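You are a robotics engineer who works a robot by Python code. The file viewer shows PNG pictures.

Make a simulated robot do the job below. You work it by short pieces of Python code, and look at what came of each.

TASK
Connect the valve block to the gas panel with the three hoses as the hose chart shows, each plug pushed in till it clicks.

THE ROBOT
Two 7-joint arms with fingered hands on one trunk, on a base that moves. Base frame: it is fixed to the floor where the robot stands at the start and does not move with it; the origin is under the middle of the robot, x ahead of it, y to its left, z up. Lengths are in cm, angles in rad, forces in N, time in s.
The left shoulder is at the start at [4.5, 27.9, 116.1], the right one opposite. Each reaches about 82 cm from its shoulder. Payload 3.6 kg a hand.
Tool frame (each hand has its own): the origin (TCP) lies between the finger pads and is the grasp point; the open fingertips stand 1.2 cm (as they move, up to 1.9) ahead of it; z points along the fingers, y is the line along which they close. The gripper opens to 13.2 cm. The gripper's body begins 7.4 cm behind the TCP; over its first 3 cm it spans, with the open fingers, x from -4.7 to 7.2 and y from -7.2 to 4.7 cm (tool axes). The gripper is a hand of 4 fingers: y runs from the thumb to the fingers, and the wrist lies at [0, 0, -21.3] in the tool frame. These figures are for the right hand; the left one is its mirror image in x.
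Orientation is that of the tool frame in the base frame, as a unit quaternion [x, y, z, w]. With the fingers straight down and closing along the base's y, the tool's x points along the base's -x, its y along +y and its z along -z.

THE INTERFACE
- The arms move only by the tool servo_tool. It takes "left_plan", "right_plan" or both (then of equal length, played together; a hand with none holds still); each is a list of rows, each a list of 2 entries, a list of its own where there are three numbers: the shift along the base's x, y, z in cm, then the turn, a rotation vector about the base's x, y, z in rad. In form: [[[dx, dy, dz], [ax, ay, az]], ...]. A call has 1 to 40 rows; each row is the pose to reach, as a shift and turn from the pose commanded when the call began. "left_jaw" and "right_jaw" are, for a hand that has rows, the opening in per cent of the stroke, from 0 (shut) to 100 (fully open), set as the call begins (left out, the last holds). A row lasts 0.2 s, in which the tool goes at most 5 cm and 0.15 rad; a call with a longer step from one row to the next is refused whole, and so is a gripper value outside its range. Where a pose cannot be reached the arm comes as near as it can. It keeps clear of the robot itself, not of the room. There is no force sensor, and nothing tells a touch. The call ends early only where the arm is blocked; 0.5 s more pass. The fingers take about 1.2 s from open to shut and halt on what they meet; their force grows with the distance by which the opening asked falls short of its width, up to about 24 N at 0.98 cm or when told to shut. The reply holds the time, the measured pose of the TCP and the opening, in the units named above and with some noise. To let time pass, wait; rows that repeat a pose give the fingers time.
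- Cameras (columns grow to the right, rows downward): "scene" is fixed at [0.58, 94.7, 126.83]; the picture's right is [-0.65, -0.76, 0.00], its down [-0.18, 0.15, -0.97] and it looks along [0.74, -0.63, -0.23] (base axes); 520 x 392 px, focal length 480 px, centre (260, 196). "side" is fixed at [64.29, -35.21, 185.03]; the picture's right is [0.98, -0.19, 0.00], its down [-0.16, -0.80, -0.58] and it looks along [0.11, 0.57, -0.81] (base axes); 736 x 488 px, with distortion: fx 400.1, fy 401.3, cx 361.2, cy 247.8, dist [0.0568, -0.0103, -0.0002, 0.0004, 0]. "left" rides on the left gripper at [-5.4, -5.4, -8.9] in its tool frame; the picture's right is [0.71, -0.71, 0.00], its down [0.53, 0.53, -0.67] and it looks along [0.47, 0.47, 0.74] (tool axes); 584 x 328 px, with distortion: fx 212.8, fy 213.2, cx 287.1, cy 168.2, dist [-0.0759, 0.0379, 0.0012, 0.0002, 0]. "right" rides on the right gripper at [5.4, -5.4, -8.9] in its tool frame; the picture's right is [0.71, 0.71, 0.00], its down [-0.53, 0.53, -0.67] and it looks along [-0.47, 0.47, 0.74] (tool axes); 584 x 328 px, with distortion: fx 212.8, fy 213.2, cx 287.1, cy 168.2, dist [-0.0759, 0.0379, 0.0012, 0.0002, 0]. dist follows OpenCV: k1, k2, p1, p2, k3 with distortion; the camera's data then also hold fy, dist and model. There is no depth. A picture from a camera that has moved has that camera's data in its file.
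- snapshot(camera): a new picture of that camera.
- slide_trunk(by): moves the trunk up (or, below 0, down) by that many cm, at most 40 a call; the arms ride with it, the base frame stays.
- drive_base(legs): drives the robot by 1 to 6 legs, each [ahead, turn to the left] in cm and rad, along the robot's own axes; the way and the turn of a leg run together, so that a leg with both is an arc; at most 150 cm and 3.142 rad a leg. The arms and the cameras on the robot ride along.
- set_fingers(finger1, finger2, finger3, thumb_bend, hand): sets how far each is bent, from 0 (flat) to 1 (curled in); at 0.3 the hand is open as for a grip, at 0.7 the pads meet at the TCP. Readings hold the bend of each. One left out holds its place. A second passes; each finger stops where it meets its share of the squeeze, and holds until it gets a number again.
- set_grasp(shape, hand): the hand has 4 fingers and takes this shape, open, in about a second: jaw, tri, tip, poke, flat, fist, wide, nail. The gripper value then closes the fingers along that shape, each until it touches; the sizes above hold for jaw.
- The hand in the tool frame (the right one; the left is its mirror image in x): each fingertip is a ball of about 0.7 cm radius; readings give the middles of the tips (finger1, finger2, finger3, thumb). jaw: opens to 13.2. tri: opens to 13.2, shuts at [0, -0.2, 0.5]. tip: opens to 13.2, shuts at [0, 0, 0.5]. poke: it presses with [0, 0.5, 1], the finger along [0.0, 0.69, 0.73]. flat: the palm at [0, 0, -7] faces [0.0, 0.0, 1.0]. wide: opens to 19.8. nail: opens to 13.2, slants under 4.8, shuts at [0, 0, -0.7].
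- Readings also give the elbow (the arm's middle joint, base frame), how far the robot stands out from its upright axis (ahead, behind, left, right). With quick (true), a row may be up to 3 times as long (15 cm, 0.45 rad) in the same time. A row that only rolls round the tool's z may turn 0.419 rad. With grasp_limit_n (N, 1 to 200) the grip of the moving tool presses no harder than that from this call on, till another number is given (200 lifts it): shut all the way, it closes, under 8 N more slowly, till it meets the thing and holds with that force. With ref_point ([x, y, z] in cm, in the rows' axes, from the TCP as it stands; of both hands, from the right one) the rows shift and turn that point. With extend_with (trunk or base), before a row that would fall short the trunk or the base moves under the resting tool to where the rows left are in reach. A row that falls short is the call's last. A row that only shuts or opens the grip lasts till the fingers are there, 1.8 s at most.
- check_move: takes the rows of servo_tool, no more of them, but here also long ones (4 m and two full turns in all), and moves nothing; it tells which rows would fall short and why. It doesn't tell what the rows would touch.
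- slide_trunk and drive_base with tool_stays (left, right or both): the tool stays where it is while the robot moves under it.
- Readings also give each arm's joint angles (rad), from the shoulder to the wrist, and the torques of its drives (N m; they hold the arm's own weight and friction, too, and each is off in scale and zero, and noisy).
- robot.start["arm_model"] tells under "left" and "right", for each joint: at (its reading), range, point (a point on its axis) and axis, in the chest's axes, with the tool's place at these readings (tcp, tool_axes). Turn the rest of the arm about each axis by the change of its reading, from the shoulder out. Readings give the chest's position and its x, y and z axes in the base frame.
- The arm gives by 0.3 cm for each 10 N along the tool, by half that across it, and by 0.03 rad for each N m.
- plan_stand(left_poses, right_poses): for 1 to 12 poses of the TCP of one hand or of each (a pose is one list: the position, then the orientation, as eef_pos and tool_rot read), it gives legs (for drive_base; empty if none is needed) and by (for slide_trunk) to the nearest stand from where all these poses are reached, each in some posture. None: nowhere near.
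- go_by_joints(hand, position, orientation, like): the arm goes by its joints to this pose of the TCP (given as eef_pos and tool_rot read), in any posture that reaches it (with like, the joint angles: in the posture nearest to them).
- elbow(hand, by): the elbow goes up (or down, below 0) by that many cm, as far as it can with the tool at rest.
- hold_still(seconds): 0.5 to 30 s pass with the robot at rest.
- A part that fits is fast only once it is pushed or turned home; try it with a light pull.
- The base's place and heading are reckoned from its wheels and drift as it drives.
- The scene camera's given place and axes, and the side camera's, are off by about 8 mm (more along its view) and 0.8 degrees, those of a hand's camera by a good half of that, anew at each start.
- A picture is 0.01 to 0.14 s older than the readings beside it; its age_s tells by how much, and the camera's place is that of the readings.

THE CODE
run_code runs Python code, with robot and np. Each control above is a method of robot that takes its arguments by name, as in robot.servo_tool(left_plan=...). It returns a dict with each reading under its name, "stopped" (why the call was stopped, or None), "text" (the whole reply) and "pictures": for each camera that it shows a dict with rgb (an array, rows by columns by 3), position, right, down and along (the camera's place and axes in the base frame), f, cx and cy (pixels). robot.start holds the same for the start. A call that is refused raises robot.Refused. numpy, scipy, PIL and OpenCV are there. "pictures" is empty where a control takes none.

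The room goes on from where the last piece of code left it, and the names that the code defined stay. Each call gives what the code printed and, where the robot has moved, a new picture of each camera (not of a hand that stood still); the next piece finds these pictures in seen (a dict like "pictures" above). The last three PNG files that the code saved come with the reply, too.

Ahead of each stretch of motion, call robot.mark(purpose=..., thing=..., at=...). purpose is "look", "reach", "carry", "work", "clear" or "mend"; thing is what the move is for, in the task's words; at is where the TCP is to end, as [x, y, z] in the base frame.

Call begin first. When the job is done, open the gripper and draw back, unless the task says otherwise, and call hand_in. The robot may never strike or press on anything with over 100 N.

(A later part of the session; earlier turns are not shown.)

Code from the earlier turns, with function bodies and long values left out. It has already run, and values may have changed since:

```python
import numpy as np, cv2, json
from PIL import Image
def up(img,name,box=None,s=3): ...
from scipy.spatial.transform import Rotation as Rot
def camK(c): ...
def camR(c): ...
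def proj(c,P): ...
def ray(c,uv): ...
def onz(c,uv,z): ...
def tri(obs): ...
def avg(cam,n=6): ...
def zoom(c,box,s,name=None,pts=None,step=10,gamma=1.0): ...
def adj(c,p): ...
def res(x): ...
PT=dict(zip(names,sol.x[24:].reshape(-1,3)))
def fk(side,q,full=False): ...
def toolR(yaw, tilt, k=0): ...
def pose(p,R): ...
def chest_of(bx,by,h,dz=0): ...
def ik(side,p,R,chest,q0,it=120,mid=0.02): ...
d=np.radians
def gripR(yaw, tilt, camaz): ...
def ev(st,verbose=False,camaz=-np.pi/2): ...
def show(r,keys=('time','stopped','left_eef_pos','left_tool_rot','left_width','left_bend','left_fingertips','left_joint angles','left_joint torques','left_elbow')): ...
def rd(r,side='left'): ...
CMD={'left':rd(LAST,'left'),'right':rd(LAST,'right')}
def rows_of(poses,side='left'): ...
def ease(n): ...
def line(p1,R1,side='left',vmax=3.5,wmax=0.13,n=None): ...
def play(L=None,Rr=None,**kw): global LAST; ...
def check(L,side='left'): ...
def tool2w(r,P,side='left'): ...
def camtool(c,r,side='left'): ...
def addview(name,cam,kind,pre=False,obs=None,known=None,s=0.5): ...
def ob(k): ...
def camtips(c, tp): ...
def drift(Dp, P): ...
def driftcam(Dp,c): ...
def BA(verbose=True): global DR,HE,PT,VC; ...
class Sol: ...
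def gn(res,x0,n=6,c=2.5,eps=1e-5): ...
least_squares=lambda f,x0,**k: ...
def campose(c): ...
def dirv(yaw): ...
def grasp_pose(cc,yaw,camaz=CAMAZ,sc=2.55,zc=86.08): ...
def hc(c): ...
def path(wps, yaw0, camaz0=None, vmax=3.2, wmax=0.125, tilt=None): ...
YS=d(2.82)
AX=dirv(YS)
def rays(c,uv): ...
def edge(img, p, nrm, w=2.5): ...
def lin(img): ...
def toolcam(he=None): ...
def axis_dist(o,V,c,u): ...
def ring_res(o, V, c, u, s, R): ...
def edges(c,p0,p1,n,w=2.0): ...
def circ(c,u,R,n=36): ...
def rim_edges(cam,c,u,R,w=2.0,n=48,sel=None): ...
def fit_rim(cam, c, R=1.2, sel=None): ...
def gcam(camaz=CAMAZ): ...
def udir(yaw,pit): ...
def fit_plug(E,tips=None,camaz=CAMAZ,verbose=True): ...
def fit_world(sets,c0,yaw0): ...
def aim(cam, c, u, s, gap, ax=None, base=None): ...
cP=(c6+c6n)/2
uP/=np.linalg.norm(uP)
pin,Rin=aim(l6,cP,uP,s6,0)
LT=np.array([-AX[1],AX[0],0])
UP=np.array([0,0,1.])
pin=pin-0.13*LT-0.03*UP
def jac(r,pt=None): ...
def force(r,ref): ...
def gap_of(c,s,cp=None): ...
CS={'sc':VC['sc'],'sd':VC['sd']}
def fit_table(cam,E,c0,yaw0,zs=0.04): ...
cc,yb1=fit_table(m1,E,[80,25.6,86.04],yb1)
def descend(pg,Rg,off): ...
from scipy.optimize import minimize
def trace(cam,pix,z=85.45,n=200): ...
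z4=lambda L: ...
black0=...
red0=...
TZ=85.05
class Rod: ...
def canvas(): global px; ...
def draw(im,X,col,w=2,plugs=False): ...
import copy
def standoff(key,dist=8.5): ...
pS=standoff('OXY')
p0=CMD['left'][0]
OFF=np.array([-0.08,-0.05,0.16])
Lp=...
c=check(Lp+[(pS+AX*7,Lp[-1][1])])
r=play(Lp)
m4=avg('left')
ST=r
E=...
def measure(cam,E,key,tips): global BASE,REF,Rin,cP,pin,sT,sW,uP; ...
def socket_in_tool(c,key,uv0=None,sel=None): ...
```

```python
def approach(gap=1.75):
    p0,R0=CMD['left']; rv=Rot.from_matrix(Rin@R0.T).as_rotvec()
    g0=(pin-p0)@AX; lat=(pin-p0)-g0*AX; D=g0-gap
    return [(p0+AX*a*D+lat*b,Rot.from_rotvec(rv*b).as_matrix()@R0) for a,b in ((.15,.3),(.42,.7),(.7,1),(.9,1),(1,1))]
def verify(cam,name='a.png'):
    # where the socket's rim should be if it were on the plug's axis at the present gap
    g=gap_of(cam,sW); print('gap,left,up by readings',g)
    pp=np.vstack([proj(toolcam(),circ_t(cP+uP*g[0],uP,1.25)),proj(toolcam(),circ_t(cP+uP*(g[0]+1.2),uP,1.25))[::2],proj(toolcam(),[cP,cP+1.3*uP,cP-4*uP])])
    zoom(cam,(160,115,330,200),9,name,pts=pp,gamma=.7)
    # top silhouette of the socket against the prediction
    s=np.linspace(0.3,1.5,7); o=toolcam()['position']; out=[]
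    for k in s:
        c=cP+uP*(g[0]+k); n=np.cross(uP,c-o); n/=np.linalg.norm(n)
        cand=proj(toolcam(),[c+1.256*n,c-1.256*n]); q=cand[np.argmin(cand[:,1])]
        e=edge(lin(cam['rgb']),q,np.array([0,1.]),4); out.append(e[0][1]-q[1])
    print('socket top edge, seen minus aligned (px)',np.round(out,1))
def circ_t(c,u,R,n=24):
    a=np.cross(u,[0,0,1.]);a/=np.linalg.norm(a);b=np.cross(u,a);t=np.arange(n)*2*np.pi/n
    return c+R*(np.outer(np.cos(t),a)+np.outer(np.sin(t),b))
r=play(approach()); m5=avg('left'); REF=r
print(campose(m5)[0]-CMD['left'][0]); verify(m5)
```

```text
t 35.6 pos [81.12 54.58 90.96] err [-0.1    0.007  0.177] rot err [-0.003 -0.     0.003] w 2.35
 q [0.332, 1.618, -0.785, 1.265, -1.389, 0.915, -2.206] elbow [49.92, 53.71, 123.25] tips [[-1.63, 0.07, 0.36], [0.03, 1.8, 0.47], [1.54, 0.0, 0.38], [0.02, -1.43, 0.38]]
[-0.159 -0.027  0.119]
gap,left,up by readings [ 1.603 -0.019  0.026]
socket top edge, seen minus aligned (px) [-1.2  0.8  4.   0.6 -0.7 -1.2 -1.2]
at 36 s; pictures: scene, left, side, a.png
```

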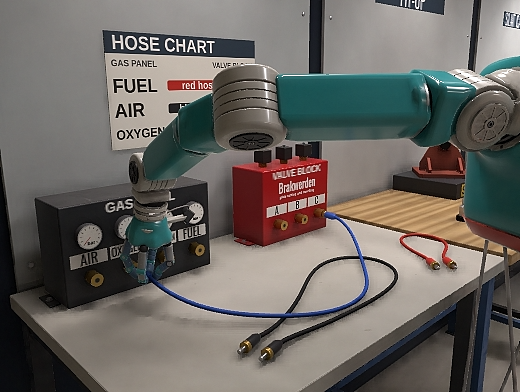

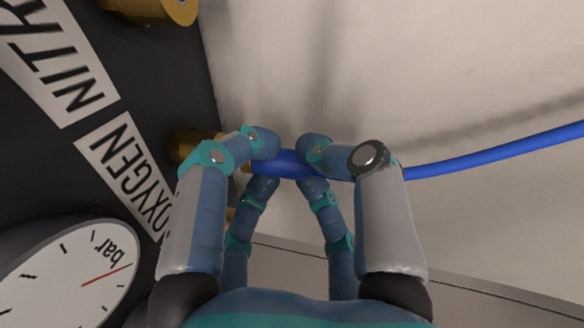

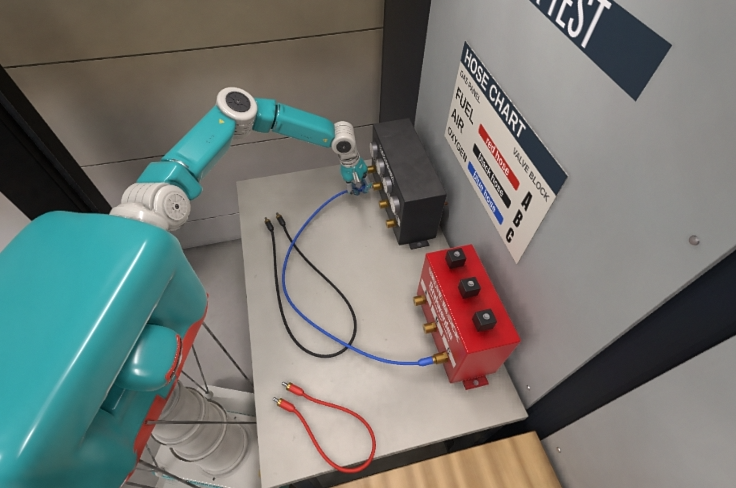

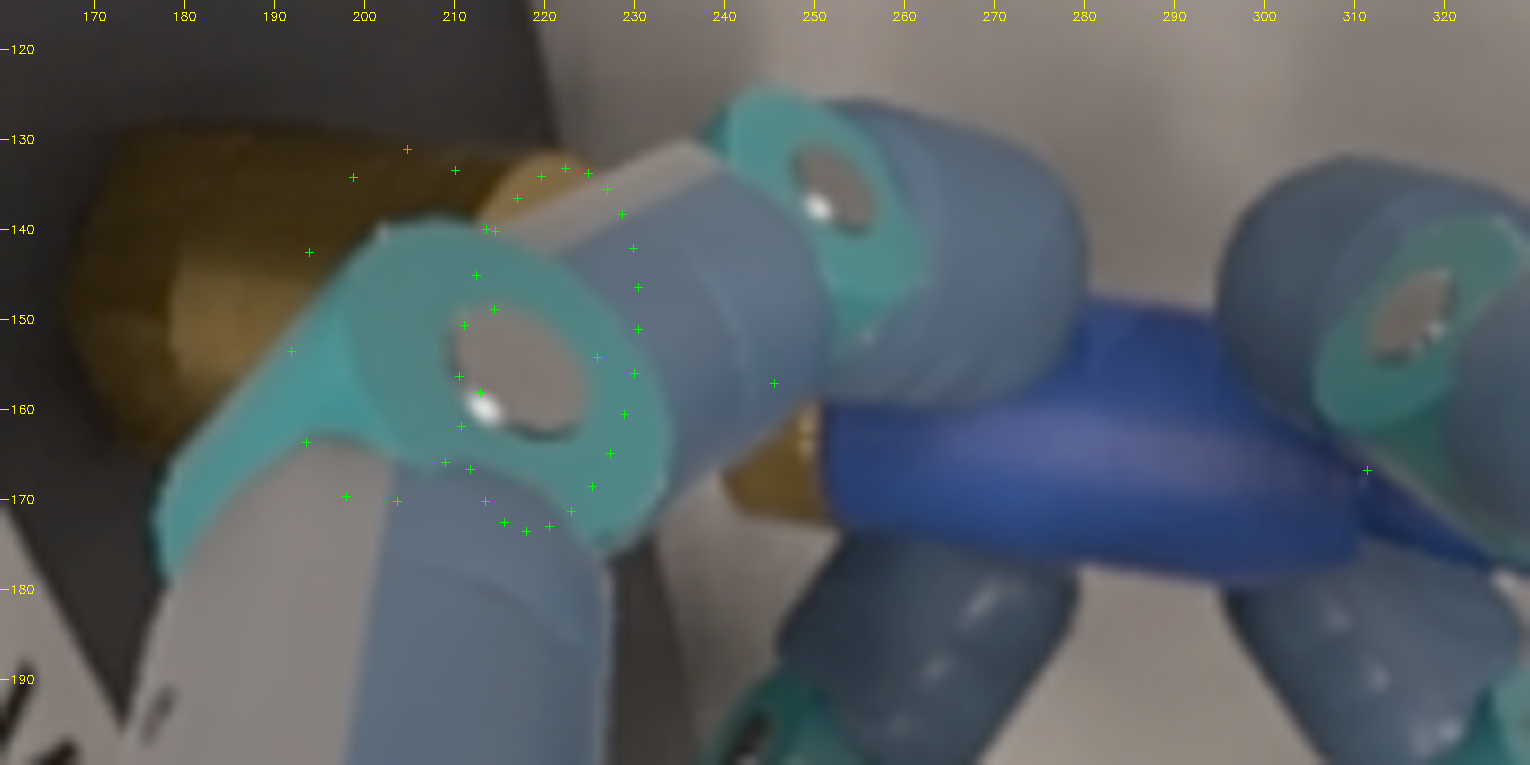

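```python
def state(r,cam):
    F=force(r,REF)[0]; print('gap,left,up',gap_of(cam,sW),'force along %.1f left %.1f up %.1f'%(F@AX,F@LT,F[2]))
pin=pin-0.06*LT-0.05*UP
robot.mark(purpose='work',thing='push blue plug into OXYGEN till it clicks',at=[float(v) for v in pin])
r=play([(pin-AX*g,Rin) for g in (1.5,1.15,0.8,0.5,0.25)])
m6=avg('left'); state(r,m6); zoom(m6,(160,115,330,200),9,'a.png',gamma=.7)
```

```text
t 36.8 pos [82.11 54.56 90.86] err [-0.611 -0.027  0.127] rot err [-0.001  0.005  0.006] w 2.34
 q [0.379, 1.574, -0.787, 1.201, -1.414, 0.96, -2.229] elbow [50.72, 53.41, 122.58] tips [[-1.63, 0.07, 0.36], [0.03, 1.8, 0.47], [1.54, 0.0, 0.38], [0.02, -1.55, 0.42]]
gap,left,up [0.59  0.031 0.075] force along 8.0 left 0.9 up -0.5
at 37 s; pictures: scene, left, side, a.png
```

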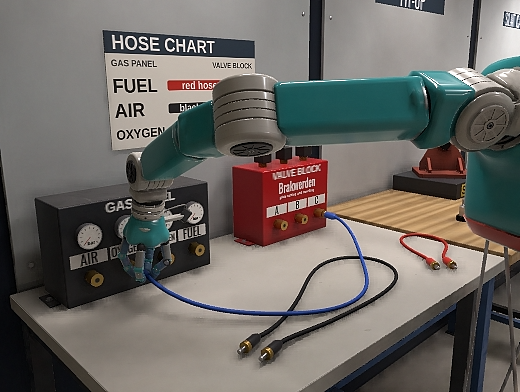

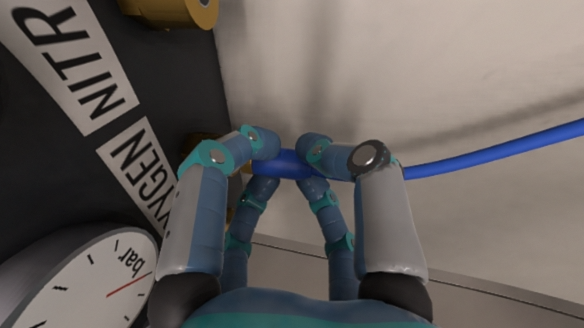

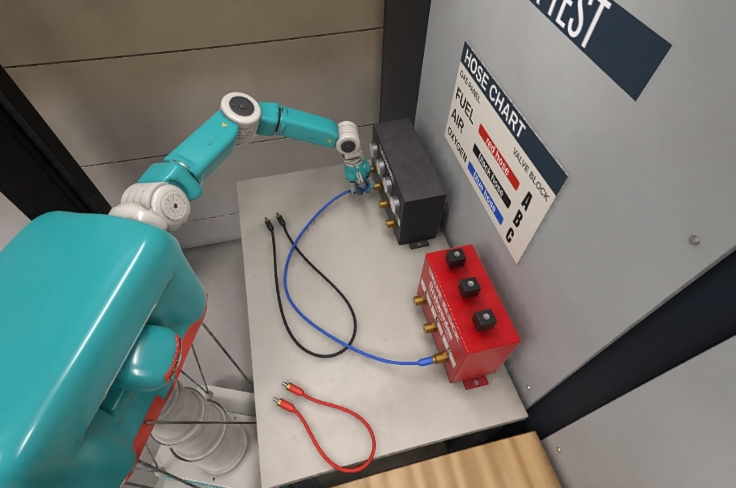

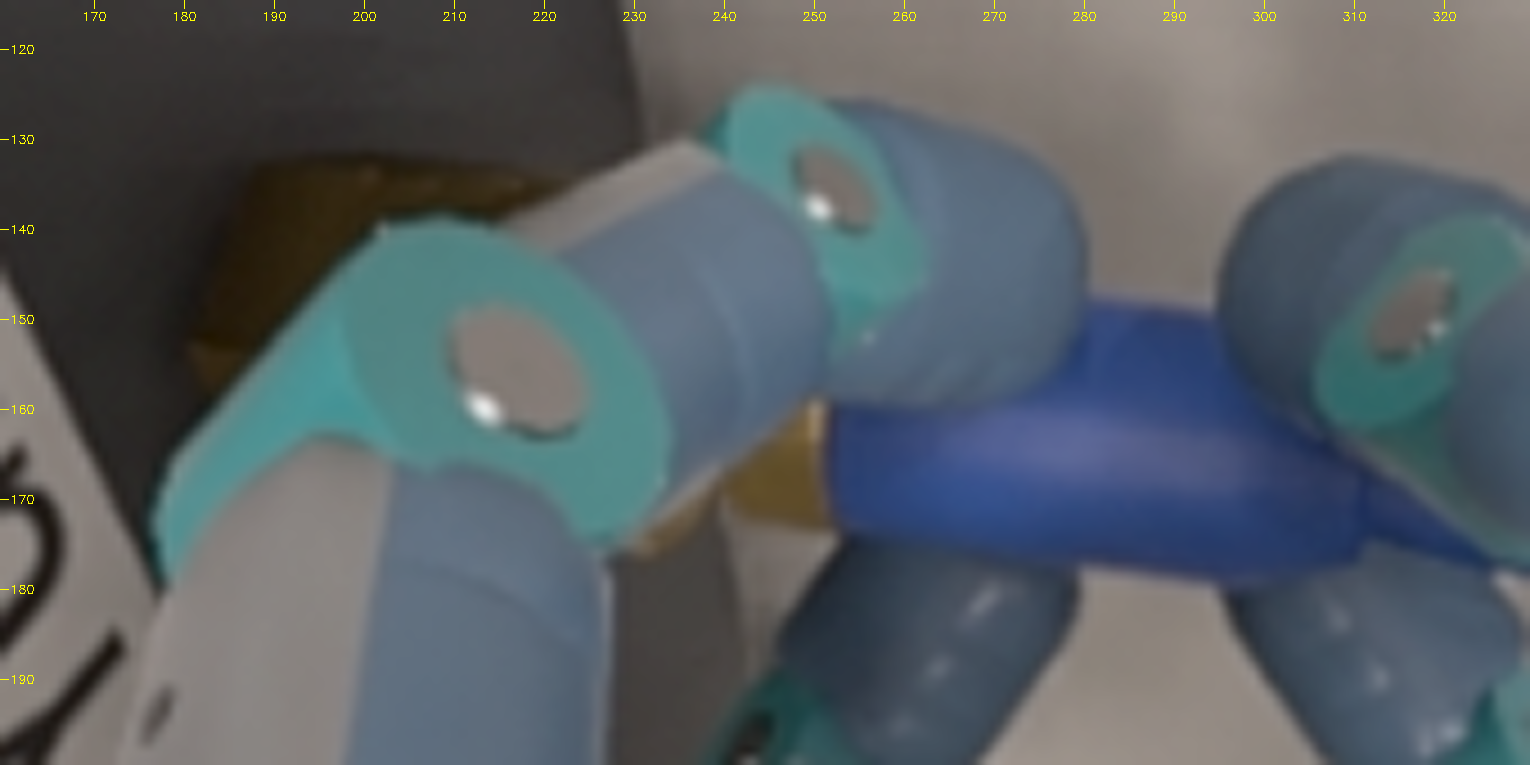

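```python
r=play([(pin-AX*g,Rin) for g in (-0.1,-0.5,-0.85,-1.1)])
m7=avg('left'); state(r,m7); zoom(m7,(160,115,330,200),9,'a.png',gamma=.7)
```

```text
t 37.9 pos [82.78 54.45 90.77] err [-1.289 -0.204  0.037] rot err [-0.     0.018  0.004] w 2.35
 q [0.424, 1.534, -0.792, 1.136, -1.429, 1.005, -2.255] elbow [51.45, 52.78, 121.43] tips [[-1.63, 0.07, 0.36], [-0.1, 1.68, 0.34], [1.54, 0.0, 0.38], [0.02, -1.55, 0.42]]
gap,left,up [ 0.041 -0.032  0.091] force along 23.8 left 2.2 up -3.3
at 38 s; pictures: scene, left, side, a.png
```

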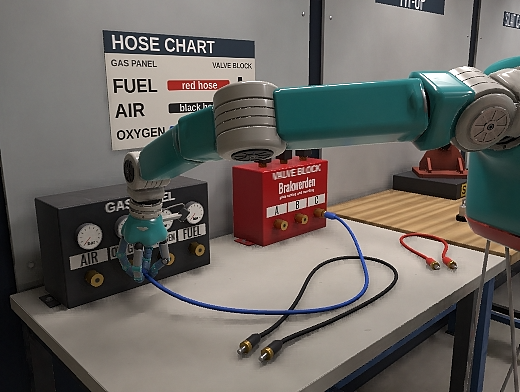

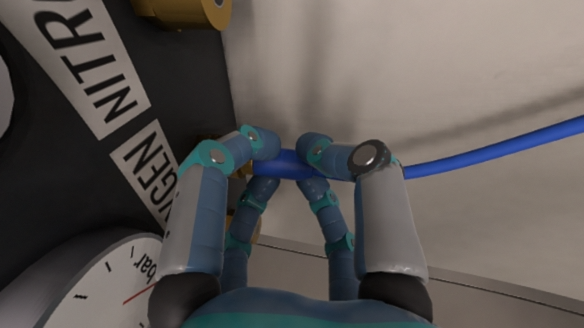

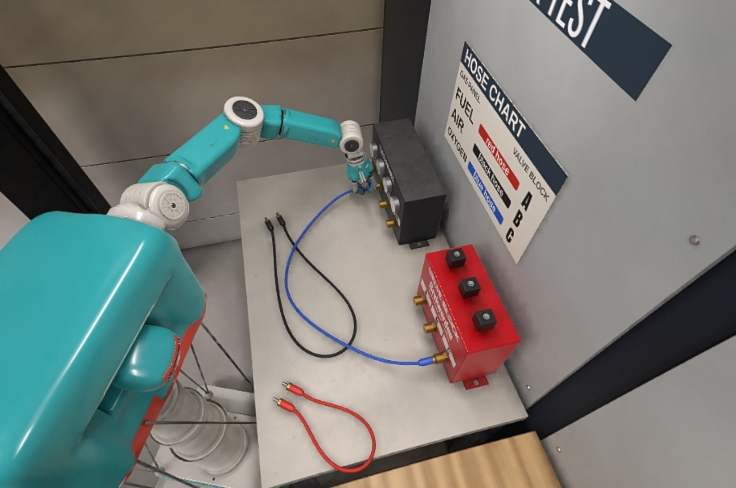

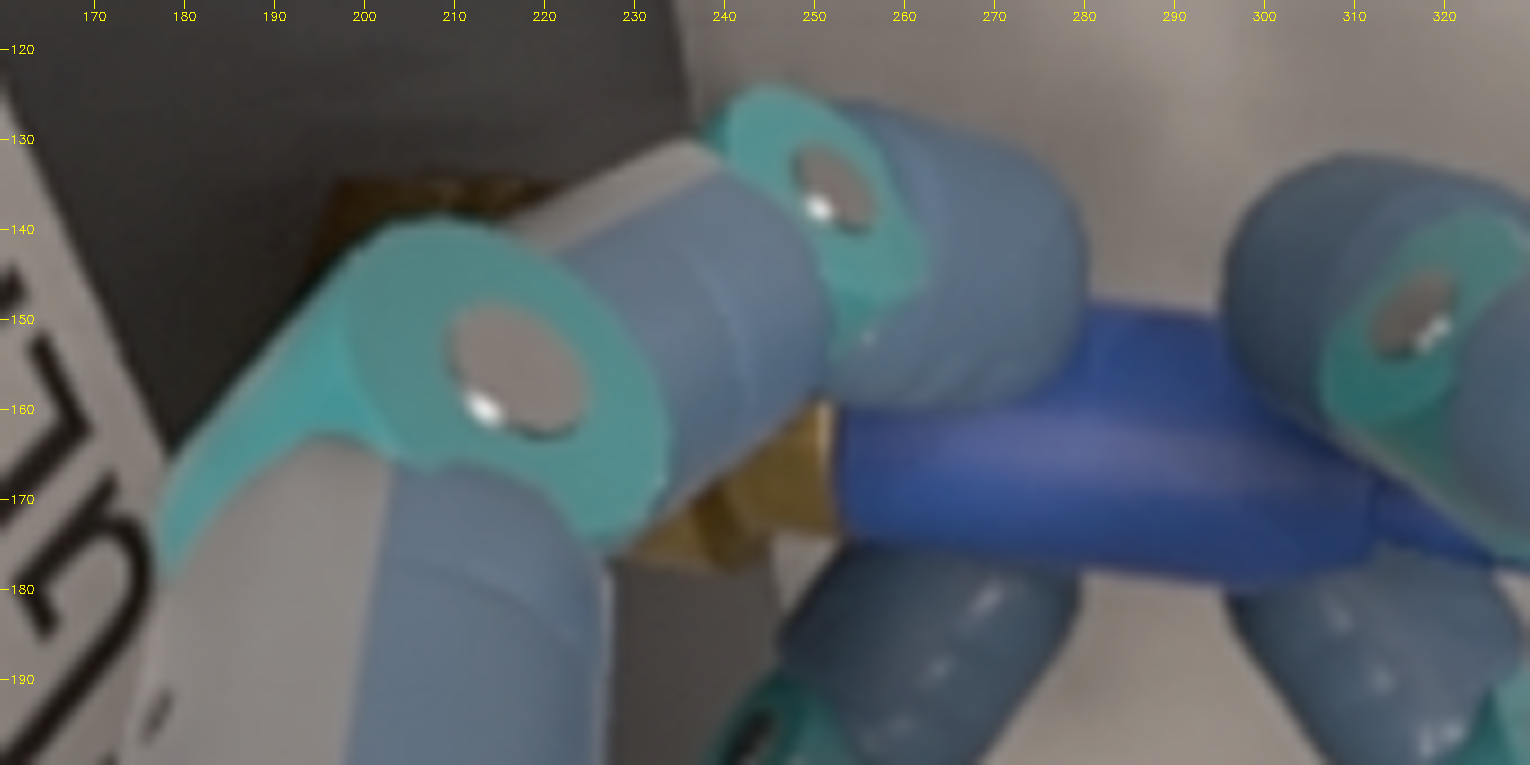

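```python
robot.mark(purpose='work',thing='light pull on blue plug in OXYGEN',at=[float(v) for v in pin-0.3*AX])
r=play([(pin-AX*g,Rin) for g in (-0.5,0.1,0.45,0.65)])
m8=avg('left'); state(r,m8)
Image.fromarray(np.vstack([zoom(m7,(190,140,330,195),9,gamma=.7),zoom(m8,(190,140,330,195),9,gamma=.7)])).save('a.png')
sdB=avg('side')
blue2,_=trace(CS['sd'],[(335,197),(315,215),(297,241),(286,268),(287,292),(302,315),(325,333),(352,347),(380,359)],z=86)
def simk(first,wps,EI=4000,wp=80):
    R_=Rod(black0,(d(109),d(109)),EI=EI,wp=wp); p,y=R_.plug(first)
    R_.move(first,[(p,y),(p+[0,0,4],y)]+wps); return R_
endB=[([79.9,3.5,90.4],YS),([85.9,3.8,90.4],YS)]; endA=[([77.2,62.2,90.4],YS),([83.2,62.5,90.4],YS)]
opts=[(0,[([64,48,94],d(65)),([74,32,95],d(10)),([78,14,94],d(0))]+endB),
      (0,[([64,46,104],d(65)),([72,30,110],d(10)),([76,12,100],d(0))]+endB),
      (1,[([56,57,94],d(70)),([68,63,94],d(25))]+endA)]
ims=[]
for first,wps in opts:
    im=canvas(); draw(im,blue2,(0,0,255),3); draw(im,black0,(150,150,150),3); draw(im,red0,(255,0,0),3)
    for EI,wp,col in ((3000,60,(0,160,0)),(5000,80,(200,0,200))):
        R_=simk(first,wps,EI,wp)
        if EI==5000:
            for X in R_.hist[4::5]: draw(im,X,(255,200,255),1)
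        draw(im,R_.X,col,2,True); print(first,EI,R_.plug(1-first),'max z',R_.X[:,2].max())
    ims.append(im[:,:480])
Image.fromarray(np.hstack(ims)).save('b.png')
```

```text
t 38.9 pos [82.75 54.47 90.86] err [ 0.429 -0.098  0.127] rot err [ 0.    -0.008  0.007] w 2.35
 q [0.379, 1.574, -0.784, 1.203, -1.415, 0.948, -2.225] elbow [50.41, 53.32, 122.37] tips [[-1.63, 0.07, 0.36], [-0.02, 1.77, 0.45], [1.48, -0.05, 0.44], [-0.04, -1.36, 0.29]]
gap,left,up [0.082 0.12  0.034] force along -7.5 left -1.0 up 1.1
0 3000 (array([51.056, 48.465, 85.237]), np.float64(1.6505489892639524)) max z 92.70791370310542
0 5000 (array([50.997, 48.386, 85.156]), np.float64(1.5560751309249887)) max z 90.4
0 3000 (array([51.065, 48.429, 85.237]), np.float64(1.6316351335930603)) max z 90.4
0 5000 (array([50.933, 48.314, 85.158]), np.float64(1.5343989280394679)) max z 94.83066454216089
1 3000 (array([55.173, 49.974, 85.238]), np.float64(2.201593350707614)) max z 90.4
1 5000 (array([55.428, 50.076, 85.158]), np.float64(2.3355230470918236)) max z 90.4
at 39 s; pictures: scene, right, side, a.png, b.png
```

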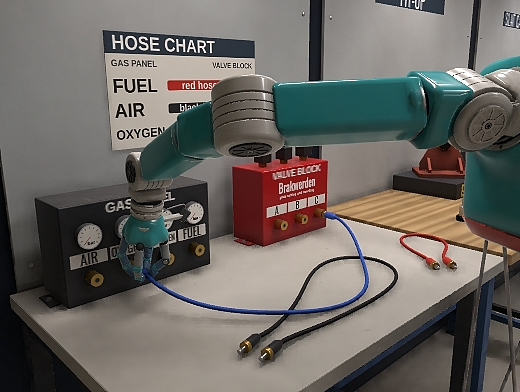

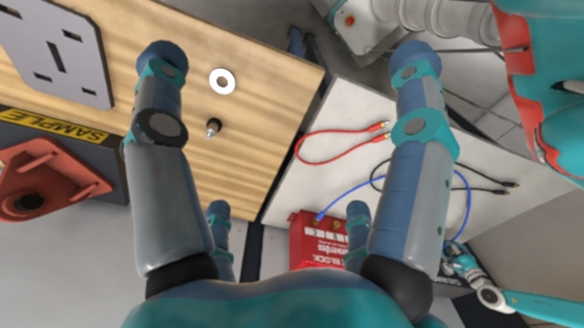

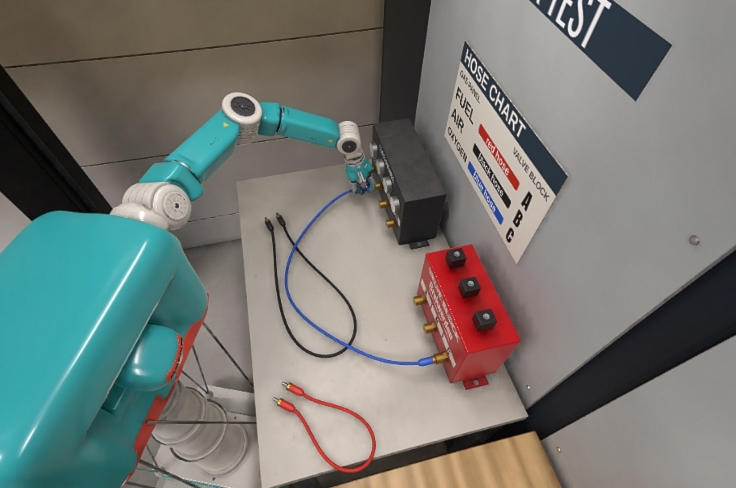

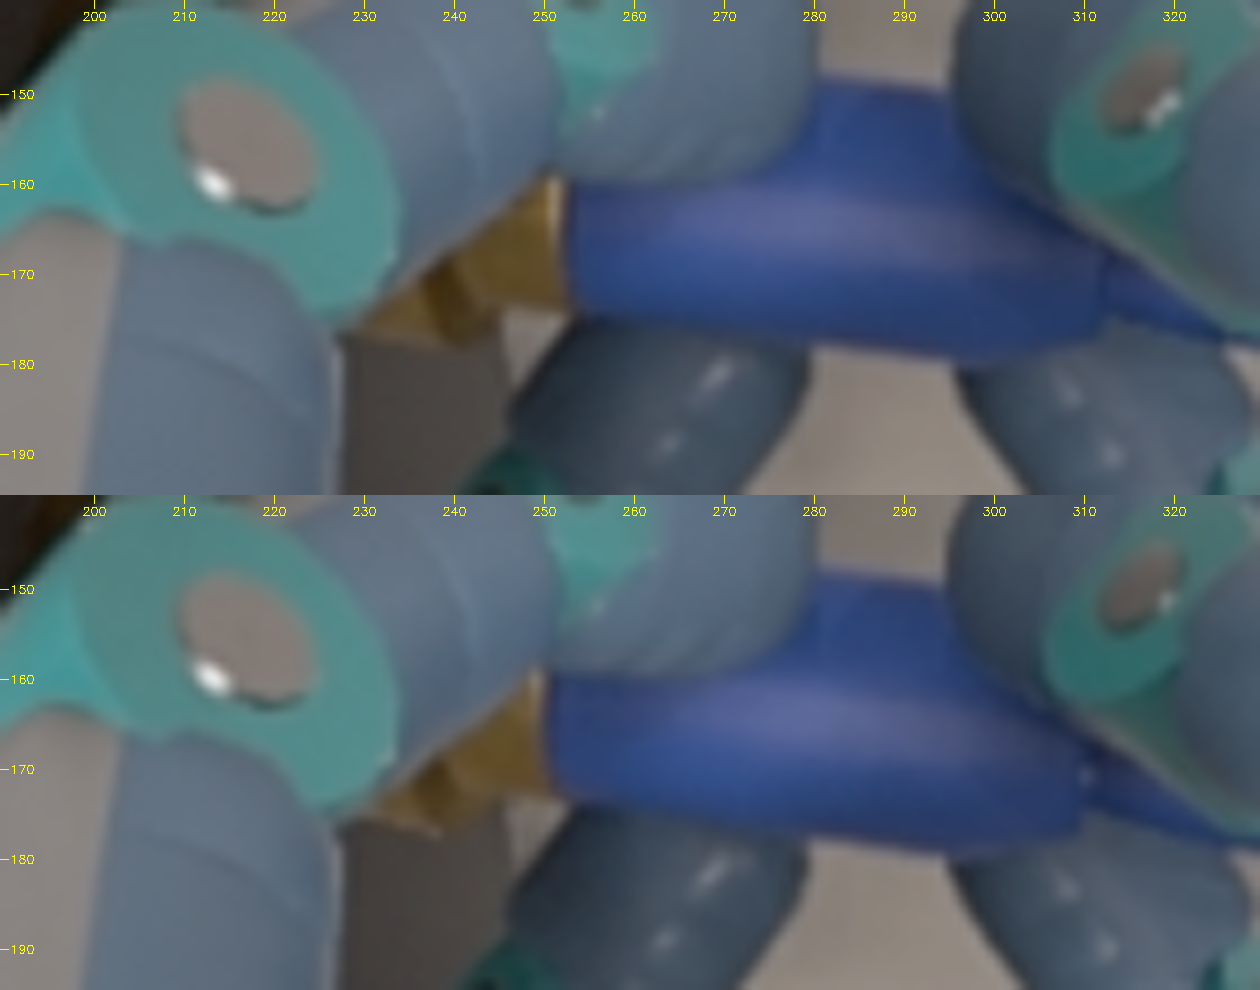

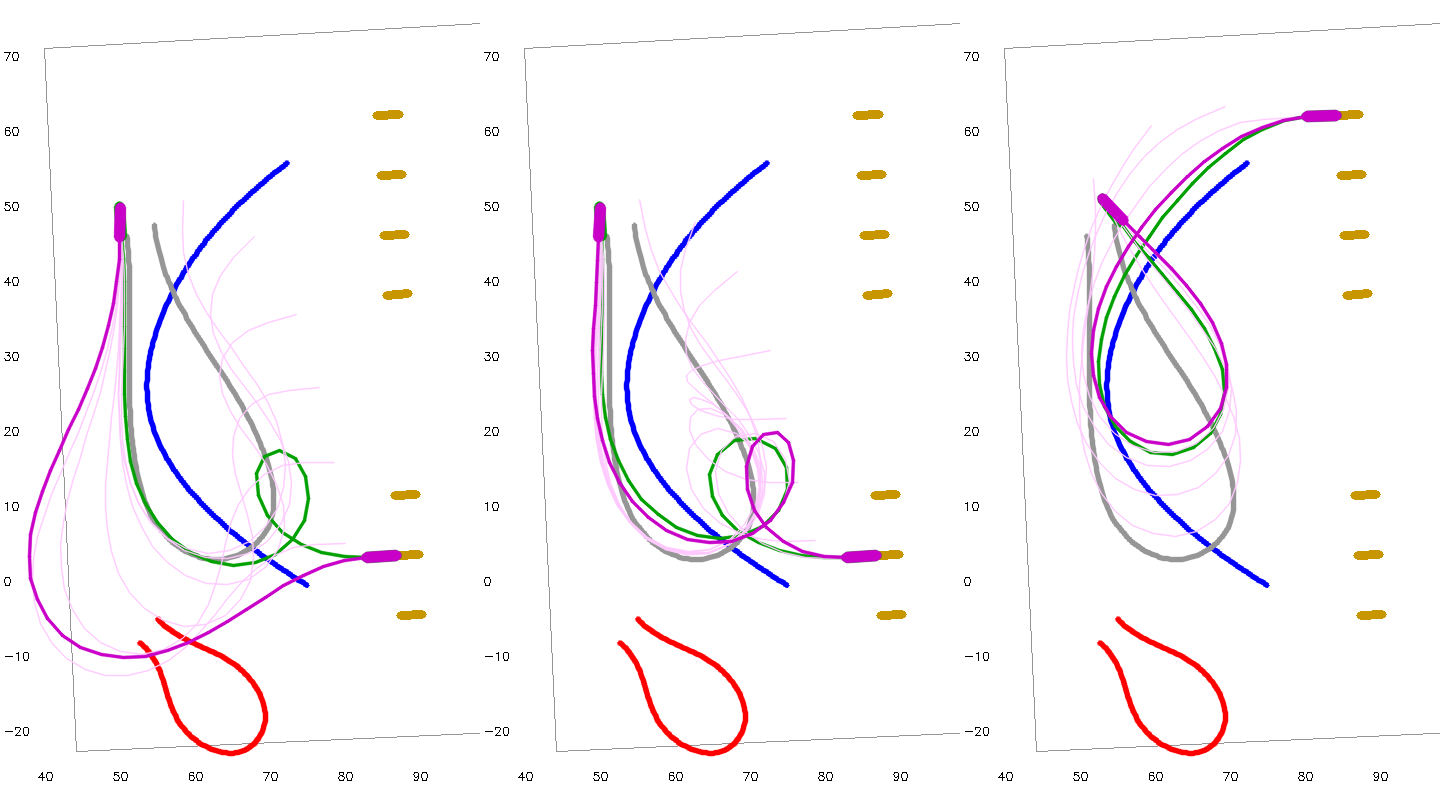

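```python
def holo(X):
    e=np.diff(X,axis=0); t=e/np.linalg.norm(e,axis=1)[:,None]
    u=np.array([0,0,1.]); u=u-(u@t[0])*t[0]; u/=np.linalg.norm(u)
    b=np.cross(t[:-1],t[1:]); c=(t[:-1]*t[1:]).sum(1)
    # closed form by solid angles about the vertical's pole
    z=np.array([0,0,1.])
    om=2*np.arctan2(b[:,2],1+c+t[:-1,2]+t[1:,2]).sum()
    yaw=np.unwrap(np.arctan2(t[:,1],t[:,0]))
    return om,2*b/(1+c)[:,None],np.linalg.norm(e,axis=1)
class Rod2(Rod):
    GJ=0.0
    def step(s):
        X0=s.X.copy(); X=s.X.copy(); free=np.ones(len(X),bool)
        for i,p in s.fix.items(): X[i]=p; free[i]=False
        both=len(s.fix)==4
        def ends(X): 
            a=X[1]-X[0]; b=X[-1]-X[-2]; return np.arctan2(b[1],b[0])-np.arctan2(a[1],a[0])
        if both:
            if not hasattr(s,'lk'): s.lk=holo(X0)[0]; s.last=ends(X0)
            en=ends(X); s.lk+=(en-s.last+np.pi)%(2*np.pi)-np.pi; s.last=en
        for rep in range(2):
            def f(x):
                X[free]=x.reshape(-1,3); e=np.diff(X,axis=0); L=np.linalg.norm(e,axis=1); t=e/L[:,None]
                E=.5*400*((L-s.l)**2).sum(); ge=400*(L-s.l)[:,None]*t
                dt=t[1:]-t[:-1]; E+=.5*(s.k*(dt**2).sum(1)).sum(); gt=np.zeros_like(t); gt[1:]+=s.k[:,None]*dt; gt[:-1]-=s.k[:,None]*dt
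                ge+=(gt-(gt*t).sum(1)[:,None]*t)/L[:,None]
                if both and s.GJ:
                    om,kb,_=holo(X); tw=(om-s.lk+2*np.pi)%(4*np.pi)-2*np.pi if False else om-s.lk; s.tw=tw
                    kt=s.GJ/s.l.sum(); E+=.5*kt*tw*tw
                    g=np.zeros_like(t); g[1:]+=kb; g[:-1]+=kb
                    ge+=kt*tw*SG*g/(2*L[:,None])
                G=np.zeros_like(X); G[1:]+=ge; G[:-1]-=ge
                E+=(s.w*(X[:,2]-TZ)).sum(); G[:,2]+=s.w
                pen=np.maximum(TZ+.45-X[:,2],0); E+=.5*100*(pen**2).sum(); G[:,2]-=100*pen
                dx=(X-X0)[:,:2]; m=np.sqrt((dx**2).sum(1)+.02**2); E+=(s.mu*s.N*m).sum(); G[:,:2]+=(s.mu*s.N/m)[:,None]*dx
                return E,G[free].ravel()
            r=minimize(f,X[free].ravel(),jac=True,method='L-BFGS-B',options=dict(maxiter=500,maxcor=20)); X[free]=r.x.reshape(-1,3)
            s.N=.5*s.N+.5*100*np.maximum(TZ+.45-X[:,2],0)
        s.X=X
# sign of the twist gradient
Xt=np.cumsum(np.random.RandomState(0).randn(8,3)*.3+[1,0,0],0); om,kb,L=holo(Xt); Y=Xt.copy(); Y[4,1]+=1e-6
g=np.zeros((7,3)); g[1:]+=kb; g[:-1]+=kb; g/=2*L[:,None]; SG=np.sign((holo(Y)[0]-om)/1e-6/(g[3,1]-g[4,1])); print((holo(Y)[0]-om)/1e-6,g[3,1]-g[4,1])
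base={}
for EI,wp in ((3000,60),(5000,80)):
    R_=Rod2(black0,(d(109),d(109)),EI=EI,wp=wp); R_.GJ=.7*EI; p,y=R_.plug(0)
    R_.move(0,[(p,y),(p+[0,.3,2.5],y),([59,57,90],d(70)),([69,62,91],d(22))]+endA); base[EI]=R_; print(R_.plug(1))
def second(wps):
    im=canvas(); draw(im,blue2,(0,0,255),3); draw(im,red0,(255,0,0),3)
    for EI,col in ((3000,(0,160,0)),(5000,(200,0,200))):
        R_=copy.deepcopy(base[EI]); draw(im,R_.X,(150,150,150),2,True); p,y=R_.plug(1)
        R_.move(1,[(p,y),(p+[0,0,4],y)]+wps)
        if EI==5000:
            for X in R_.hist[4::6]: draw(im,X,(255,170,255),1)
        draw(im,R_.X,col,2,True); print(EI,'twist %.2f'%R_.tw,'max z',R_.X[:,2].max())
    return im[:,:480]
eB=[([79.9,3.5,90.4],YS+2*np.pi),([85.9,3.8,90.4],YS+2*np.pi)]
ims=[second([([50,42,96],d(160)),([52,28,102],d(225)),([58,12,101],d(290)),([68,4,95],d(340))]+eB),
     second([([53,42,98],d(90)),([57,28,105],d(60)),([61,12,103],d(25)),([69,4,96],d(5))]+endB),
     second([([50,42,96],d(120)),([52,28,104],d(130)),([58,10,104],d(70)),([68,3,96],d(10))]+endB)]
Image.fromarray(np.hstack(ims)).save('b.png')
```

```text
0.13252032204924546 -0.13252025945649054
(array([50.956, 48.43 , 85.237]), np.float64(1.5745431458540982))
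(array([50.655, 48.33 , 85.157]), np.float64(1.4178745441733398))
3000 twist -0.19 max z 90.4
5000 twist -0.26 max z 90.4
3000 twist 5.98 max z 90.4
5000 twist 6.01 max z 90.4
3000 twist 5.28 max z 91.54105635700705
5000 twist 4.25 max z 94.21282716355057
at 39 s; pictures: b.png
```

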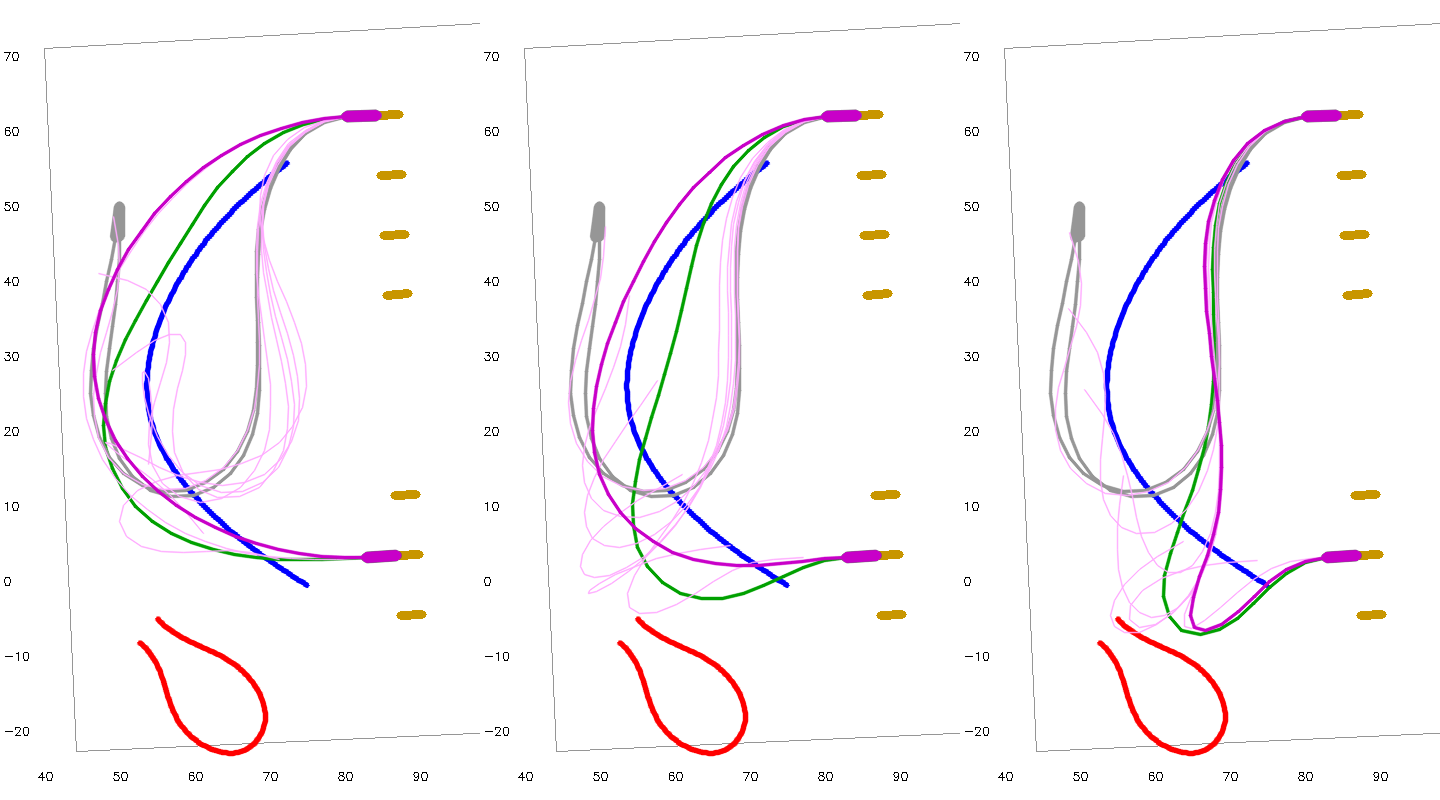

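```python
def release(thing):
    robot.mark(purpose='clear',thing=thing,at=[float(v) for v in pin+[-0.8,0,2.6]])
    r=play([(pin-AX*g,Rin) for g in (0.4,0.35,0.35)],left_jaw=31)
    assert r['left_width']>3.6
T=d(4)
yk=np.arctan2(*(PT['k1c']-PT['k1b'])[[1,0]]); print(np.degrees(yk),np.degrees(np.arctan2(*(PT['k2c']-PT['k2b'])[[1,0]])),PT['k1c'],PT['k2c'])
yk=d(108.7); pg,Rg=grasp_pose(PT['k1c'],yk,sc=2.45,zc=86.03)
def to_hover(wps):
    p0=CMD['left'][0]
    return path([(p0+[-0.5,0,2.6],YS)]+wps,YS)
wps=[([75,55,96],d(25)),([62,52,95],d(75)),(pg+[0,0,5.5]-OFF,yk)]
c=check(to_hover(wps)+[(pg,Rg)]); assert 'every row' in c['text']
release('blue plug in OXYGEN')
robot.mark(purpose='reach',thing='black hose plug',at=[float(v) for v in pg])
r=play(to_hover(wps))
m1=avg('left',8); sc=avg('scene'); sd=avg('side')
zoom(m1,(220,70,350,170),10,'a.png',gamma=.6)
a=zoom(sc,(115,245,185,295),12,gamma=.7); b=zoom(sd,(335,160,405,210),12,gamma=.7)
Image.fromarray(np.hstack([a,b])).save('b.png')
```

```text
109.16049218533549 108.91936509080618 [54.12  51.64  86.059] [50.526 50.335 86.053]
every row is in reach
left fingertips at the last pose, as now bent (base frame): [[55.4, 51.0, 86.3], [53.0, 50.4, 86.4], [54.0, 48.3, 86.2], [55.9, 49.0, 86.3]]
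t 40.0 pos [82.49 54.43 90.88] err [-0.131 -0.152  0.147] rot err [0.    0.003 0.003] w 4.4
 q [0.386, 1.567, -0.785, 1.194, -1.417, 0.958, -2.231] elbow [51.01, 53.03, 122.12] tips [[-2.89, 0.0, 0.46], [-0.01, 2.76, 0.45], [2.82, 0.04, 0.5], [0.05, -2.79, 0.5]]
t 44.1 pos [54.73 49.73 91.94] err [-0.155  0.064  0.041] rot err [ 0.005  0.    -0.002] w 4.18
 q [-0.147, 2.265, -0.974, 2.22, -1.466, 0.372, 0.131] elbow [45.16, 50.21, 140.4] tips [[-2.76, -0.04, 0.51], [0.04, 2.71, 0.49], [2.62, 0.06, 0.55], [0.0, -2.73, 0.51]]
at 44 s; pictures: scene, left, side, a.png, b.png
```

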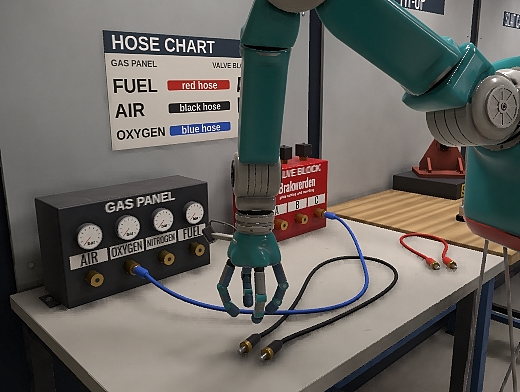

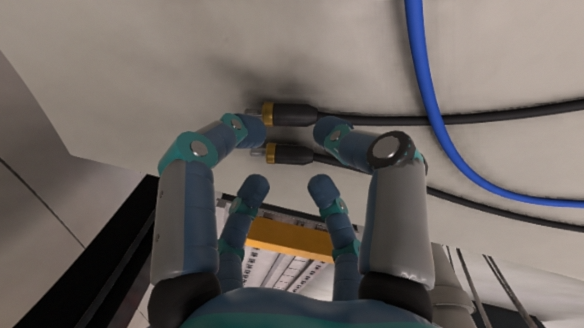

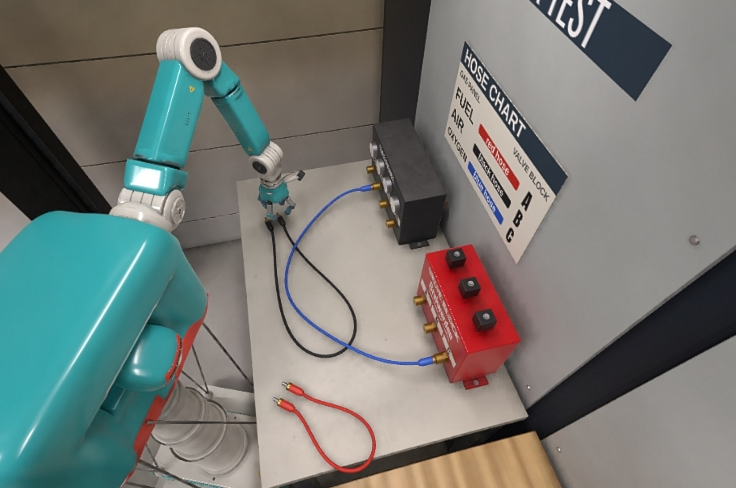

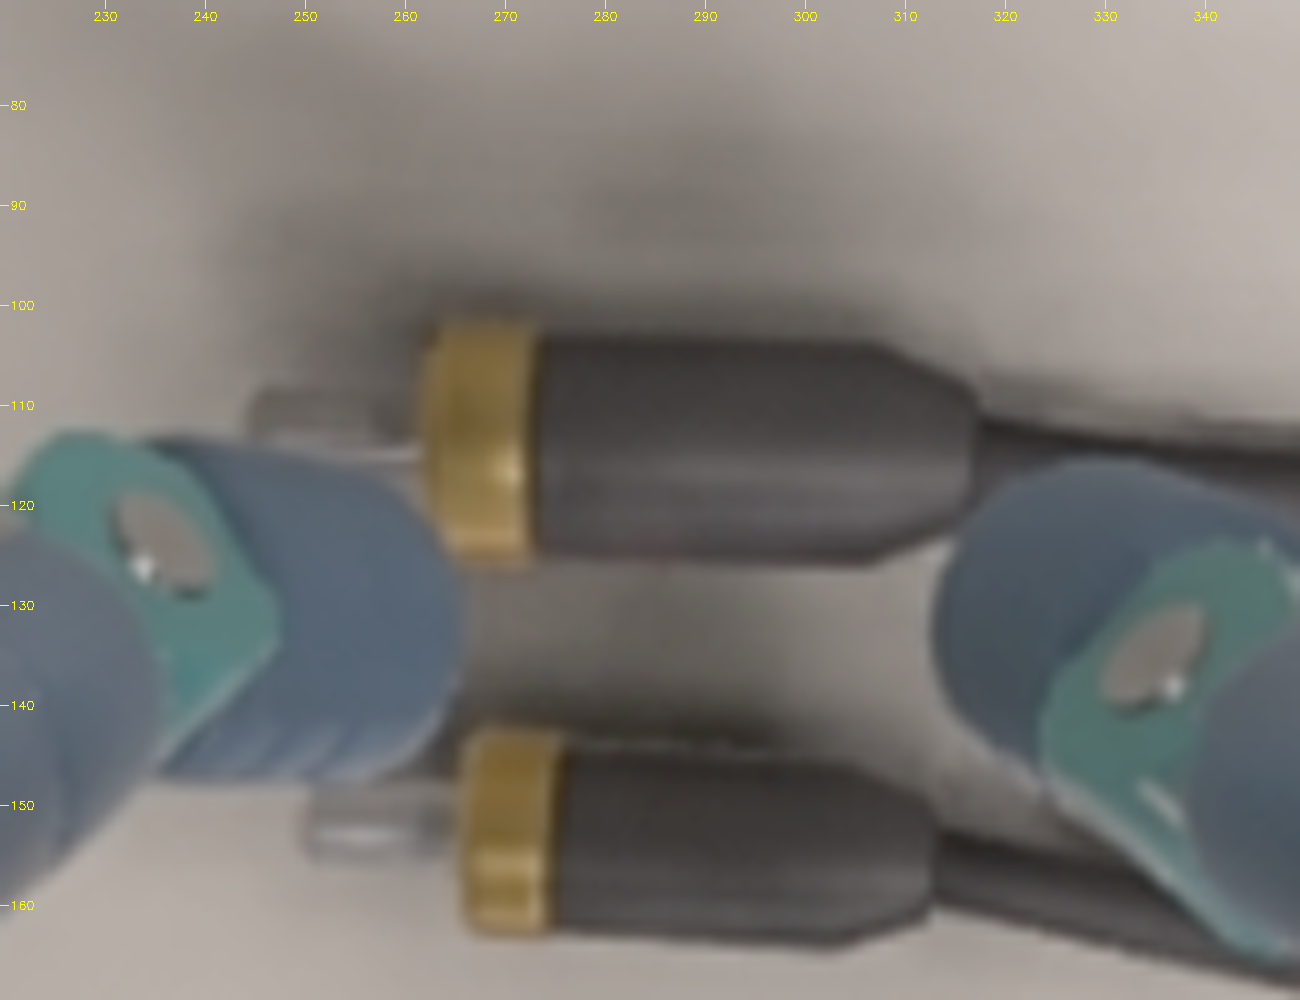

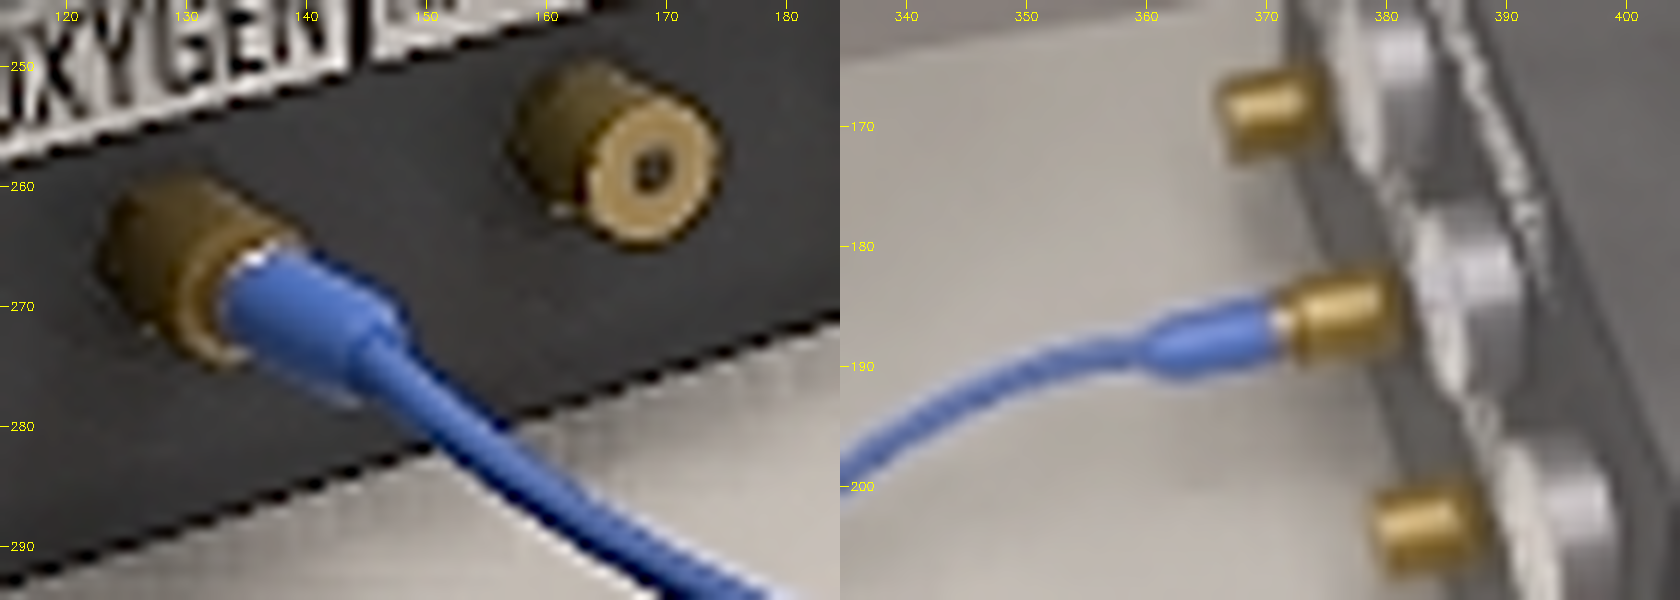

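```python
E=dict(top=edges(m1,(277,102.6),(304,103.6),12,1.5),bot=edges(m1,(277,125.2),(304,126.2),12,1.5),bd=edges(m1,(273.3,106),(272.8,122),6,1.5),fr=edges(m1,(261.8,106),(261.5,112),3,1.5),bk=edges(m1,(317.3,109),(317,111),2,1.5))
cc,yk=fit_table(m1,E,PT['k1c'],yk); print(cc-PT['k1c'])
pg,Rg=grasp_pose(cc,yk,sc=2.4,zc=86.0); print(pg)
off=campose(m1)[0]-CMD['left'][0]; print(off); off[2]=0.06
assert np.linalg.norm(cc-PT['k1c'])<0.5
r=play(descend(pg,Rg,off))
m2=avg('left',4); zoom(m2,(200,105,360,225),9,'a.png',gamma=.6)
```

```text
front [53.9   51.775 86.046] yaw 108.2 pitch 0.018 cost 3.3 {'top': 0.869, 'bot': 0.869}
[-0.111 -0.198 -0.019]
[54.663 49.461 86.529]
[-0.307 -0.109  0.145]
t 45.7 pos [54.76 49.61 86.65] err [-0.21   0.04   0.181] rot err [0.004 0.    0.004] w 4.18
 q [-0.208, 2.058, -0.906, 2.143, -1.775, 0.449, 0.374] elbow [45.67, 53.3, 134.86] tips [[-2.76, -0.04, 0.51], [0.04, 2.71, 0.49], [2.62, 0.06, 0.55], [0.0, -2.73, 0.51]]
at 46 s; pictures: scene, left, side, a.png
```

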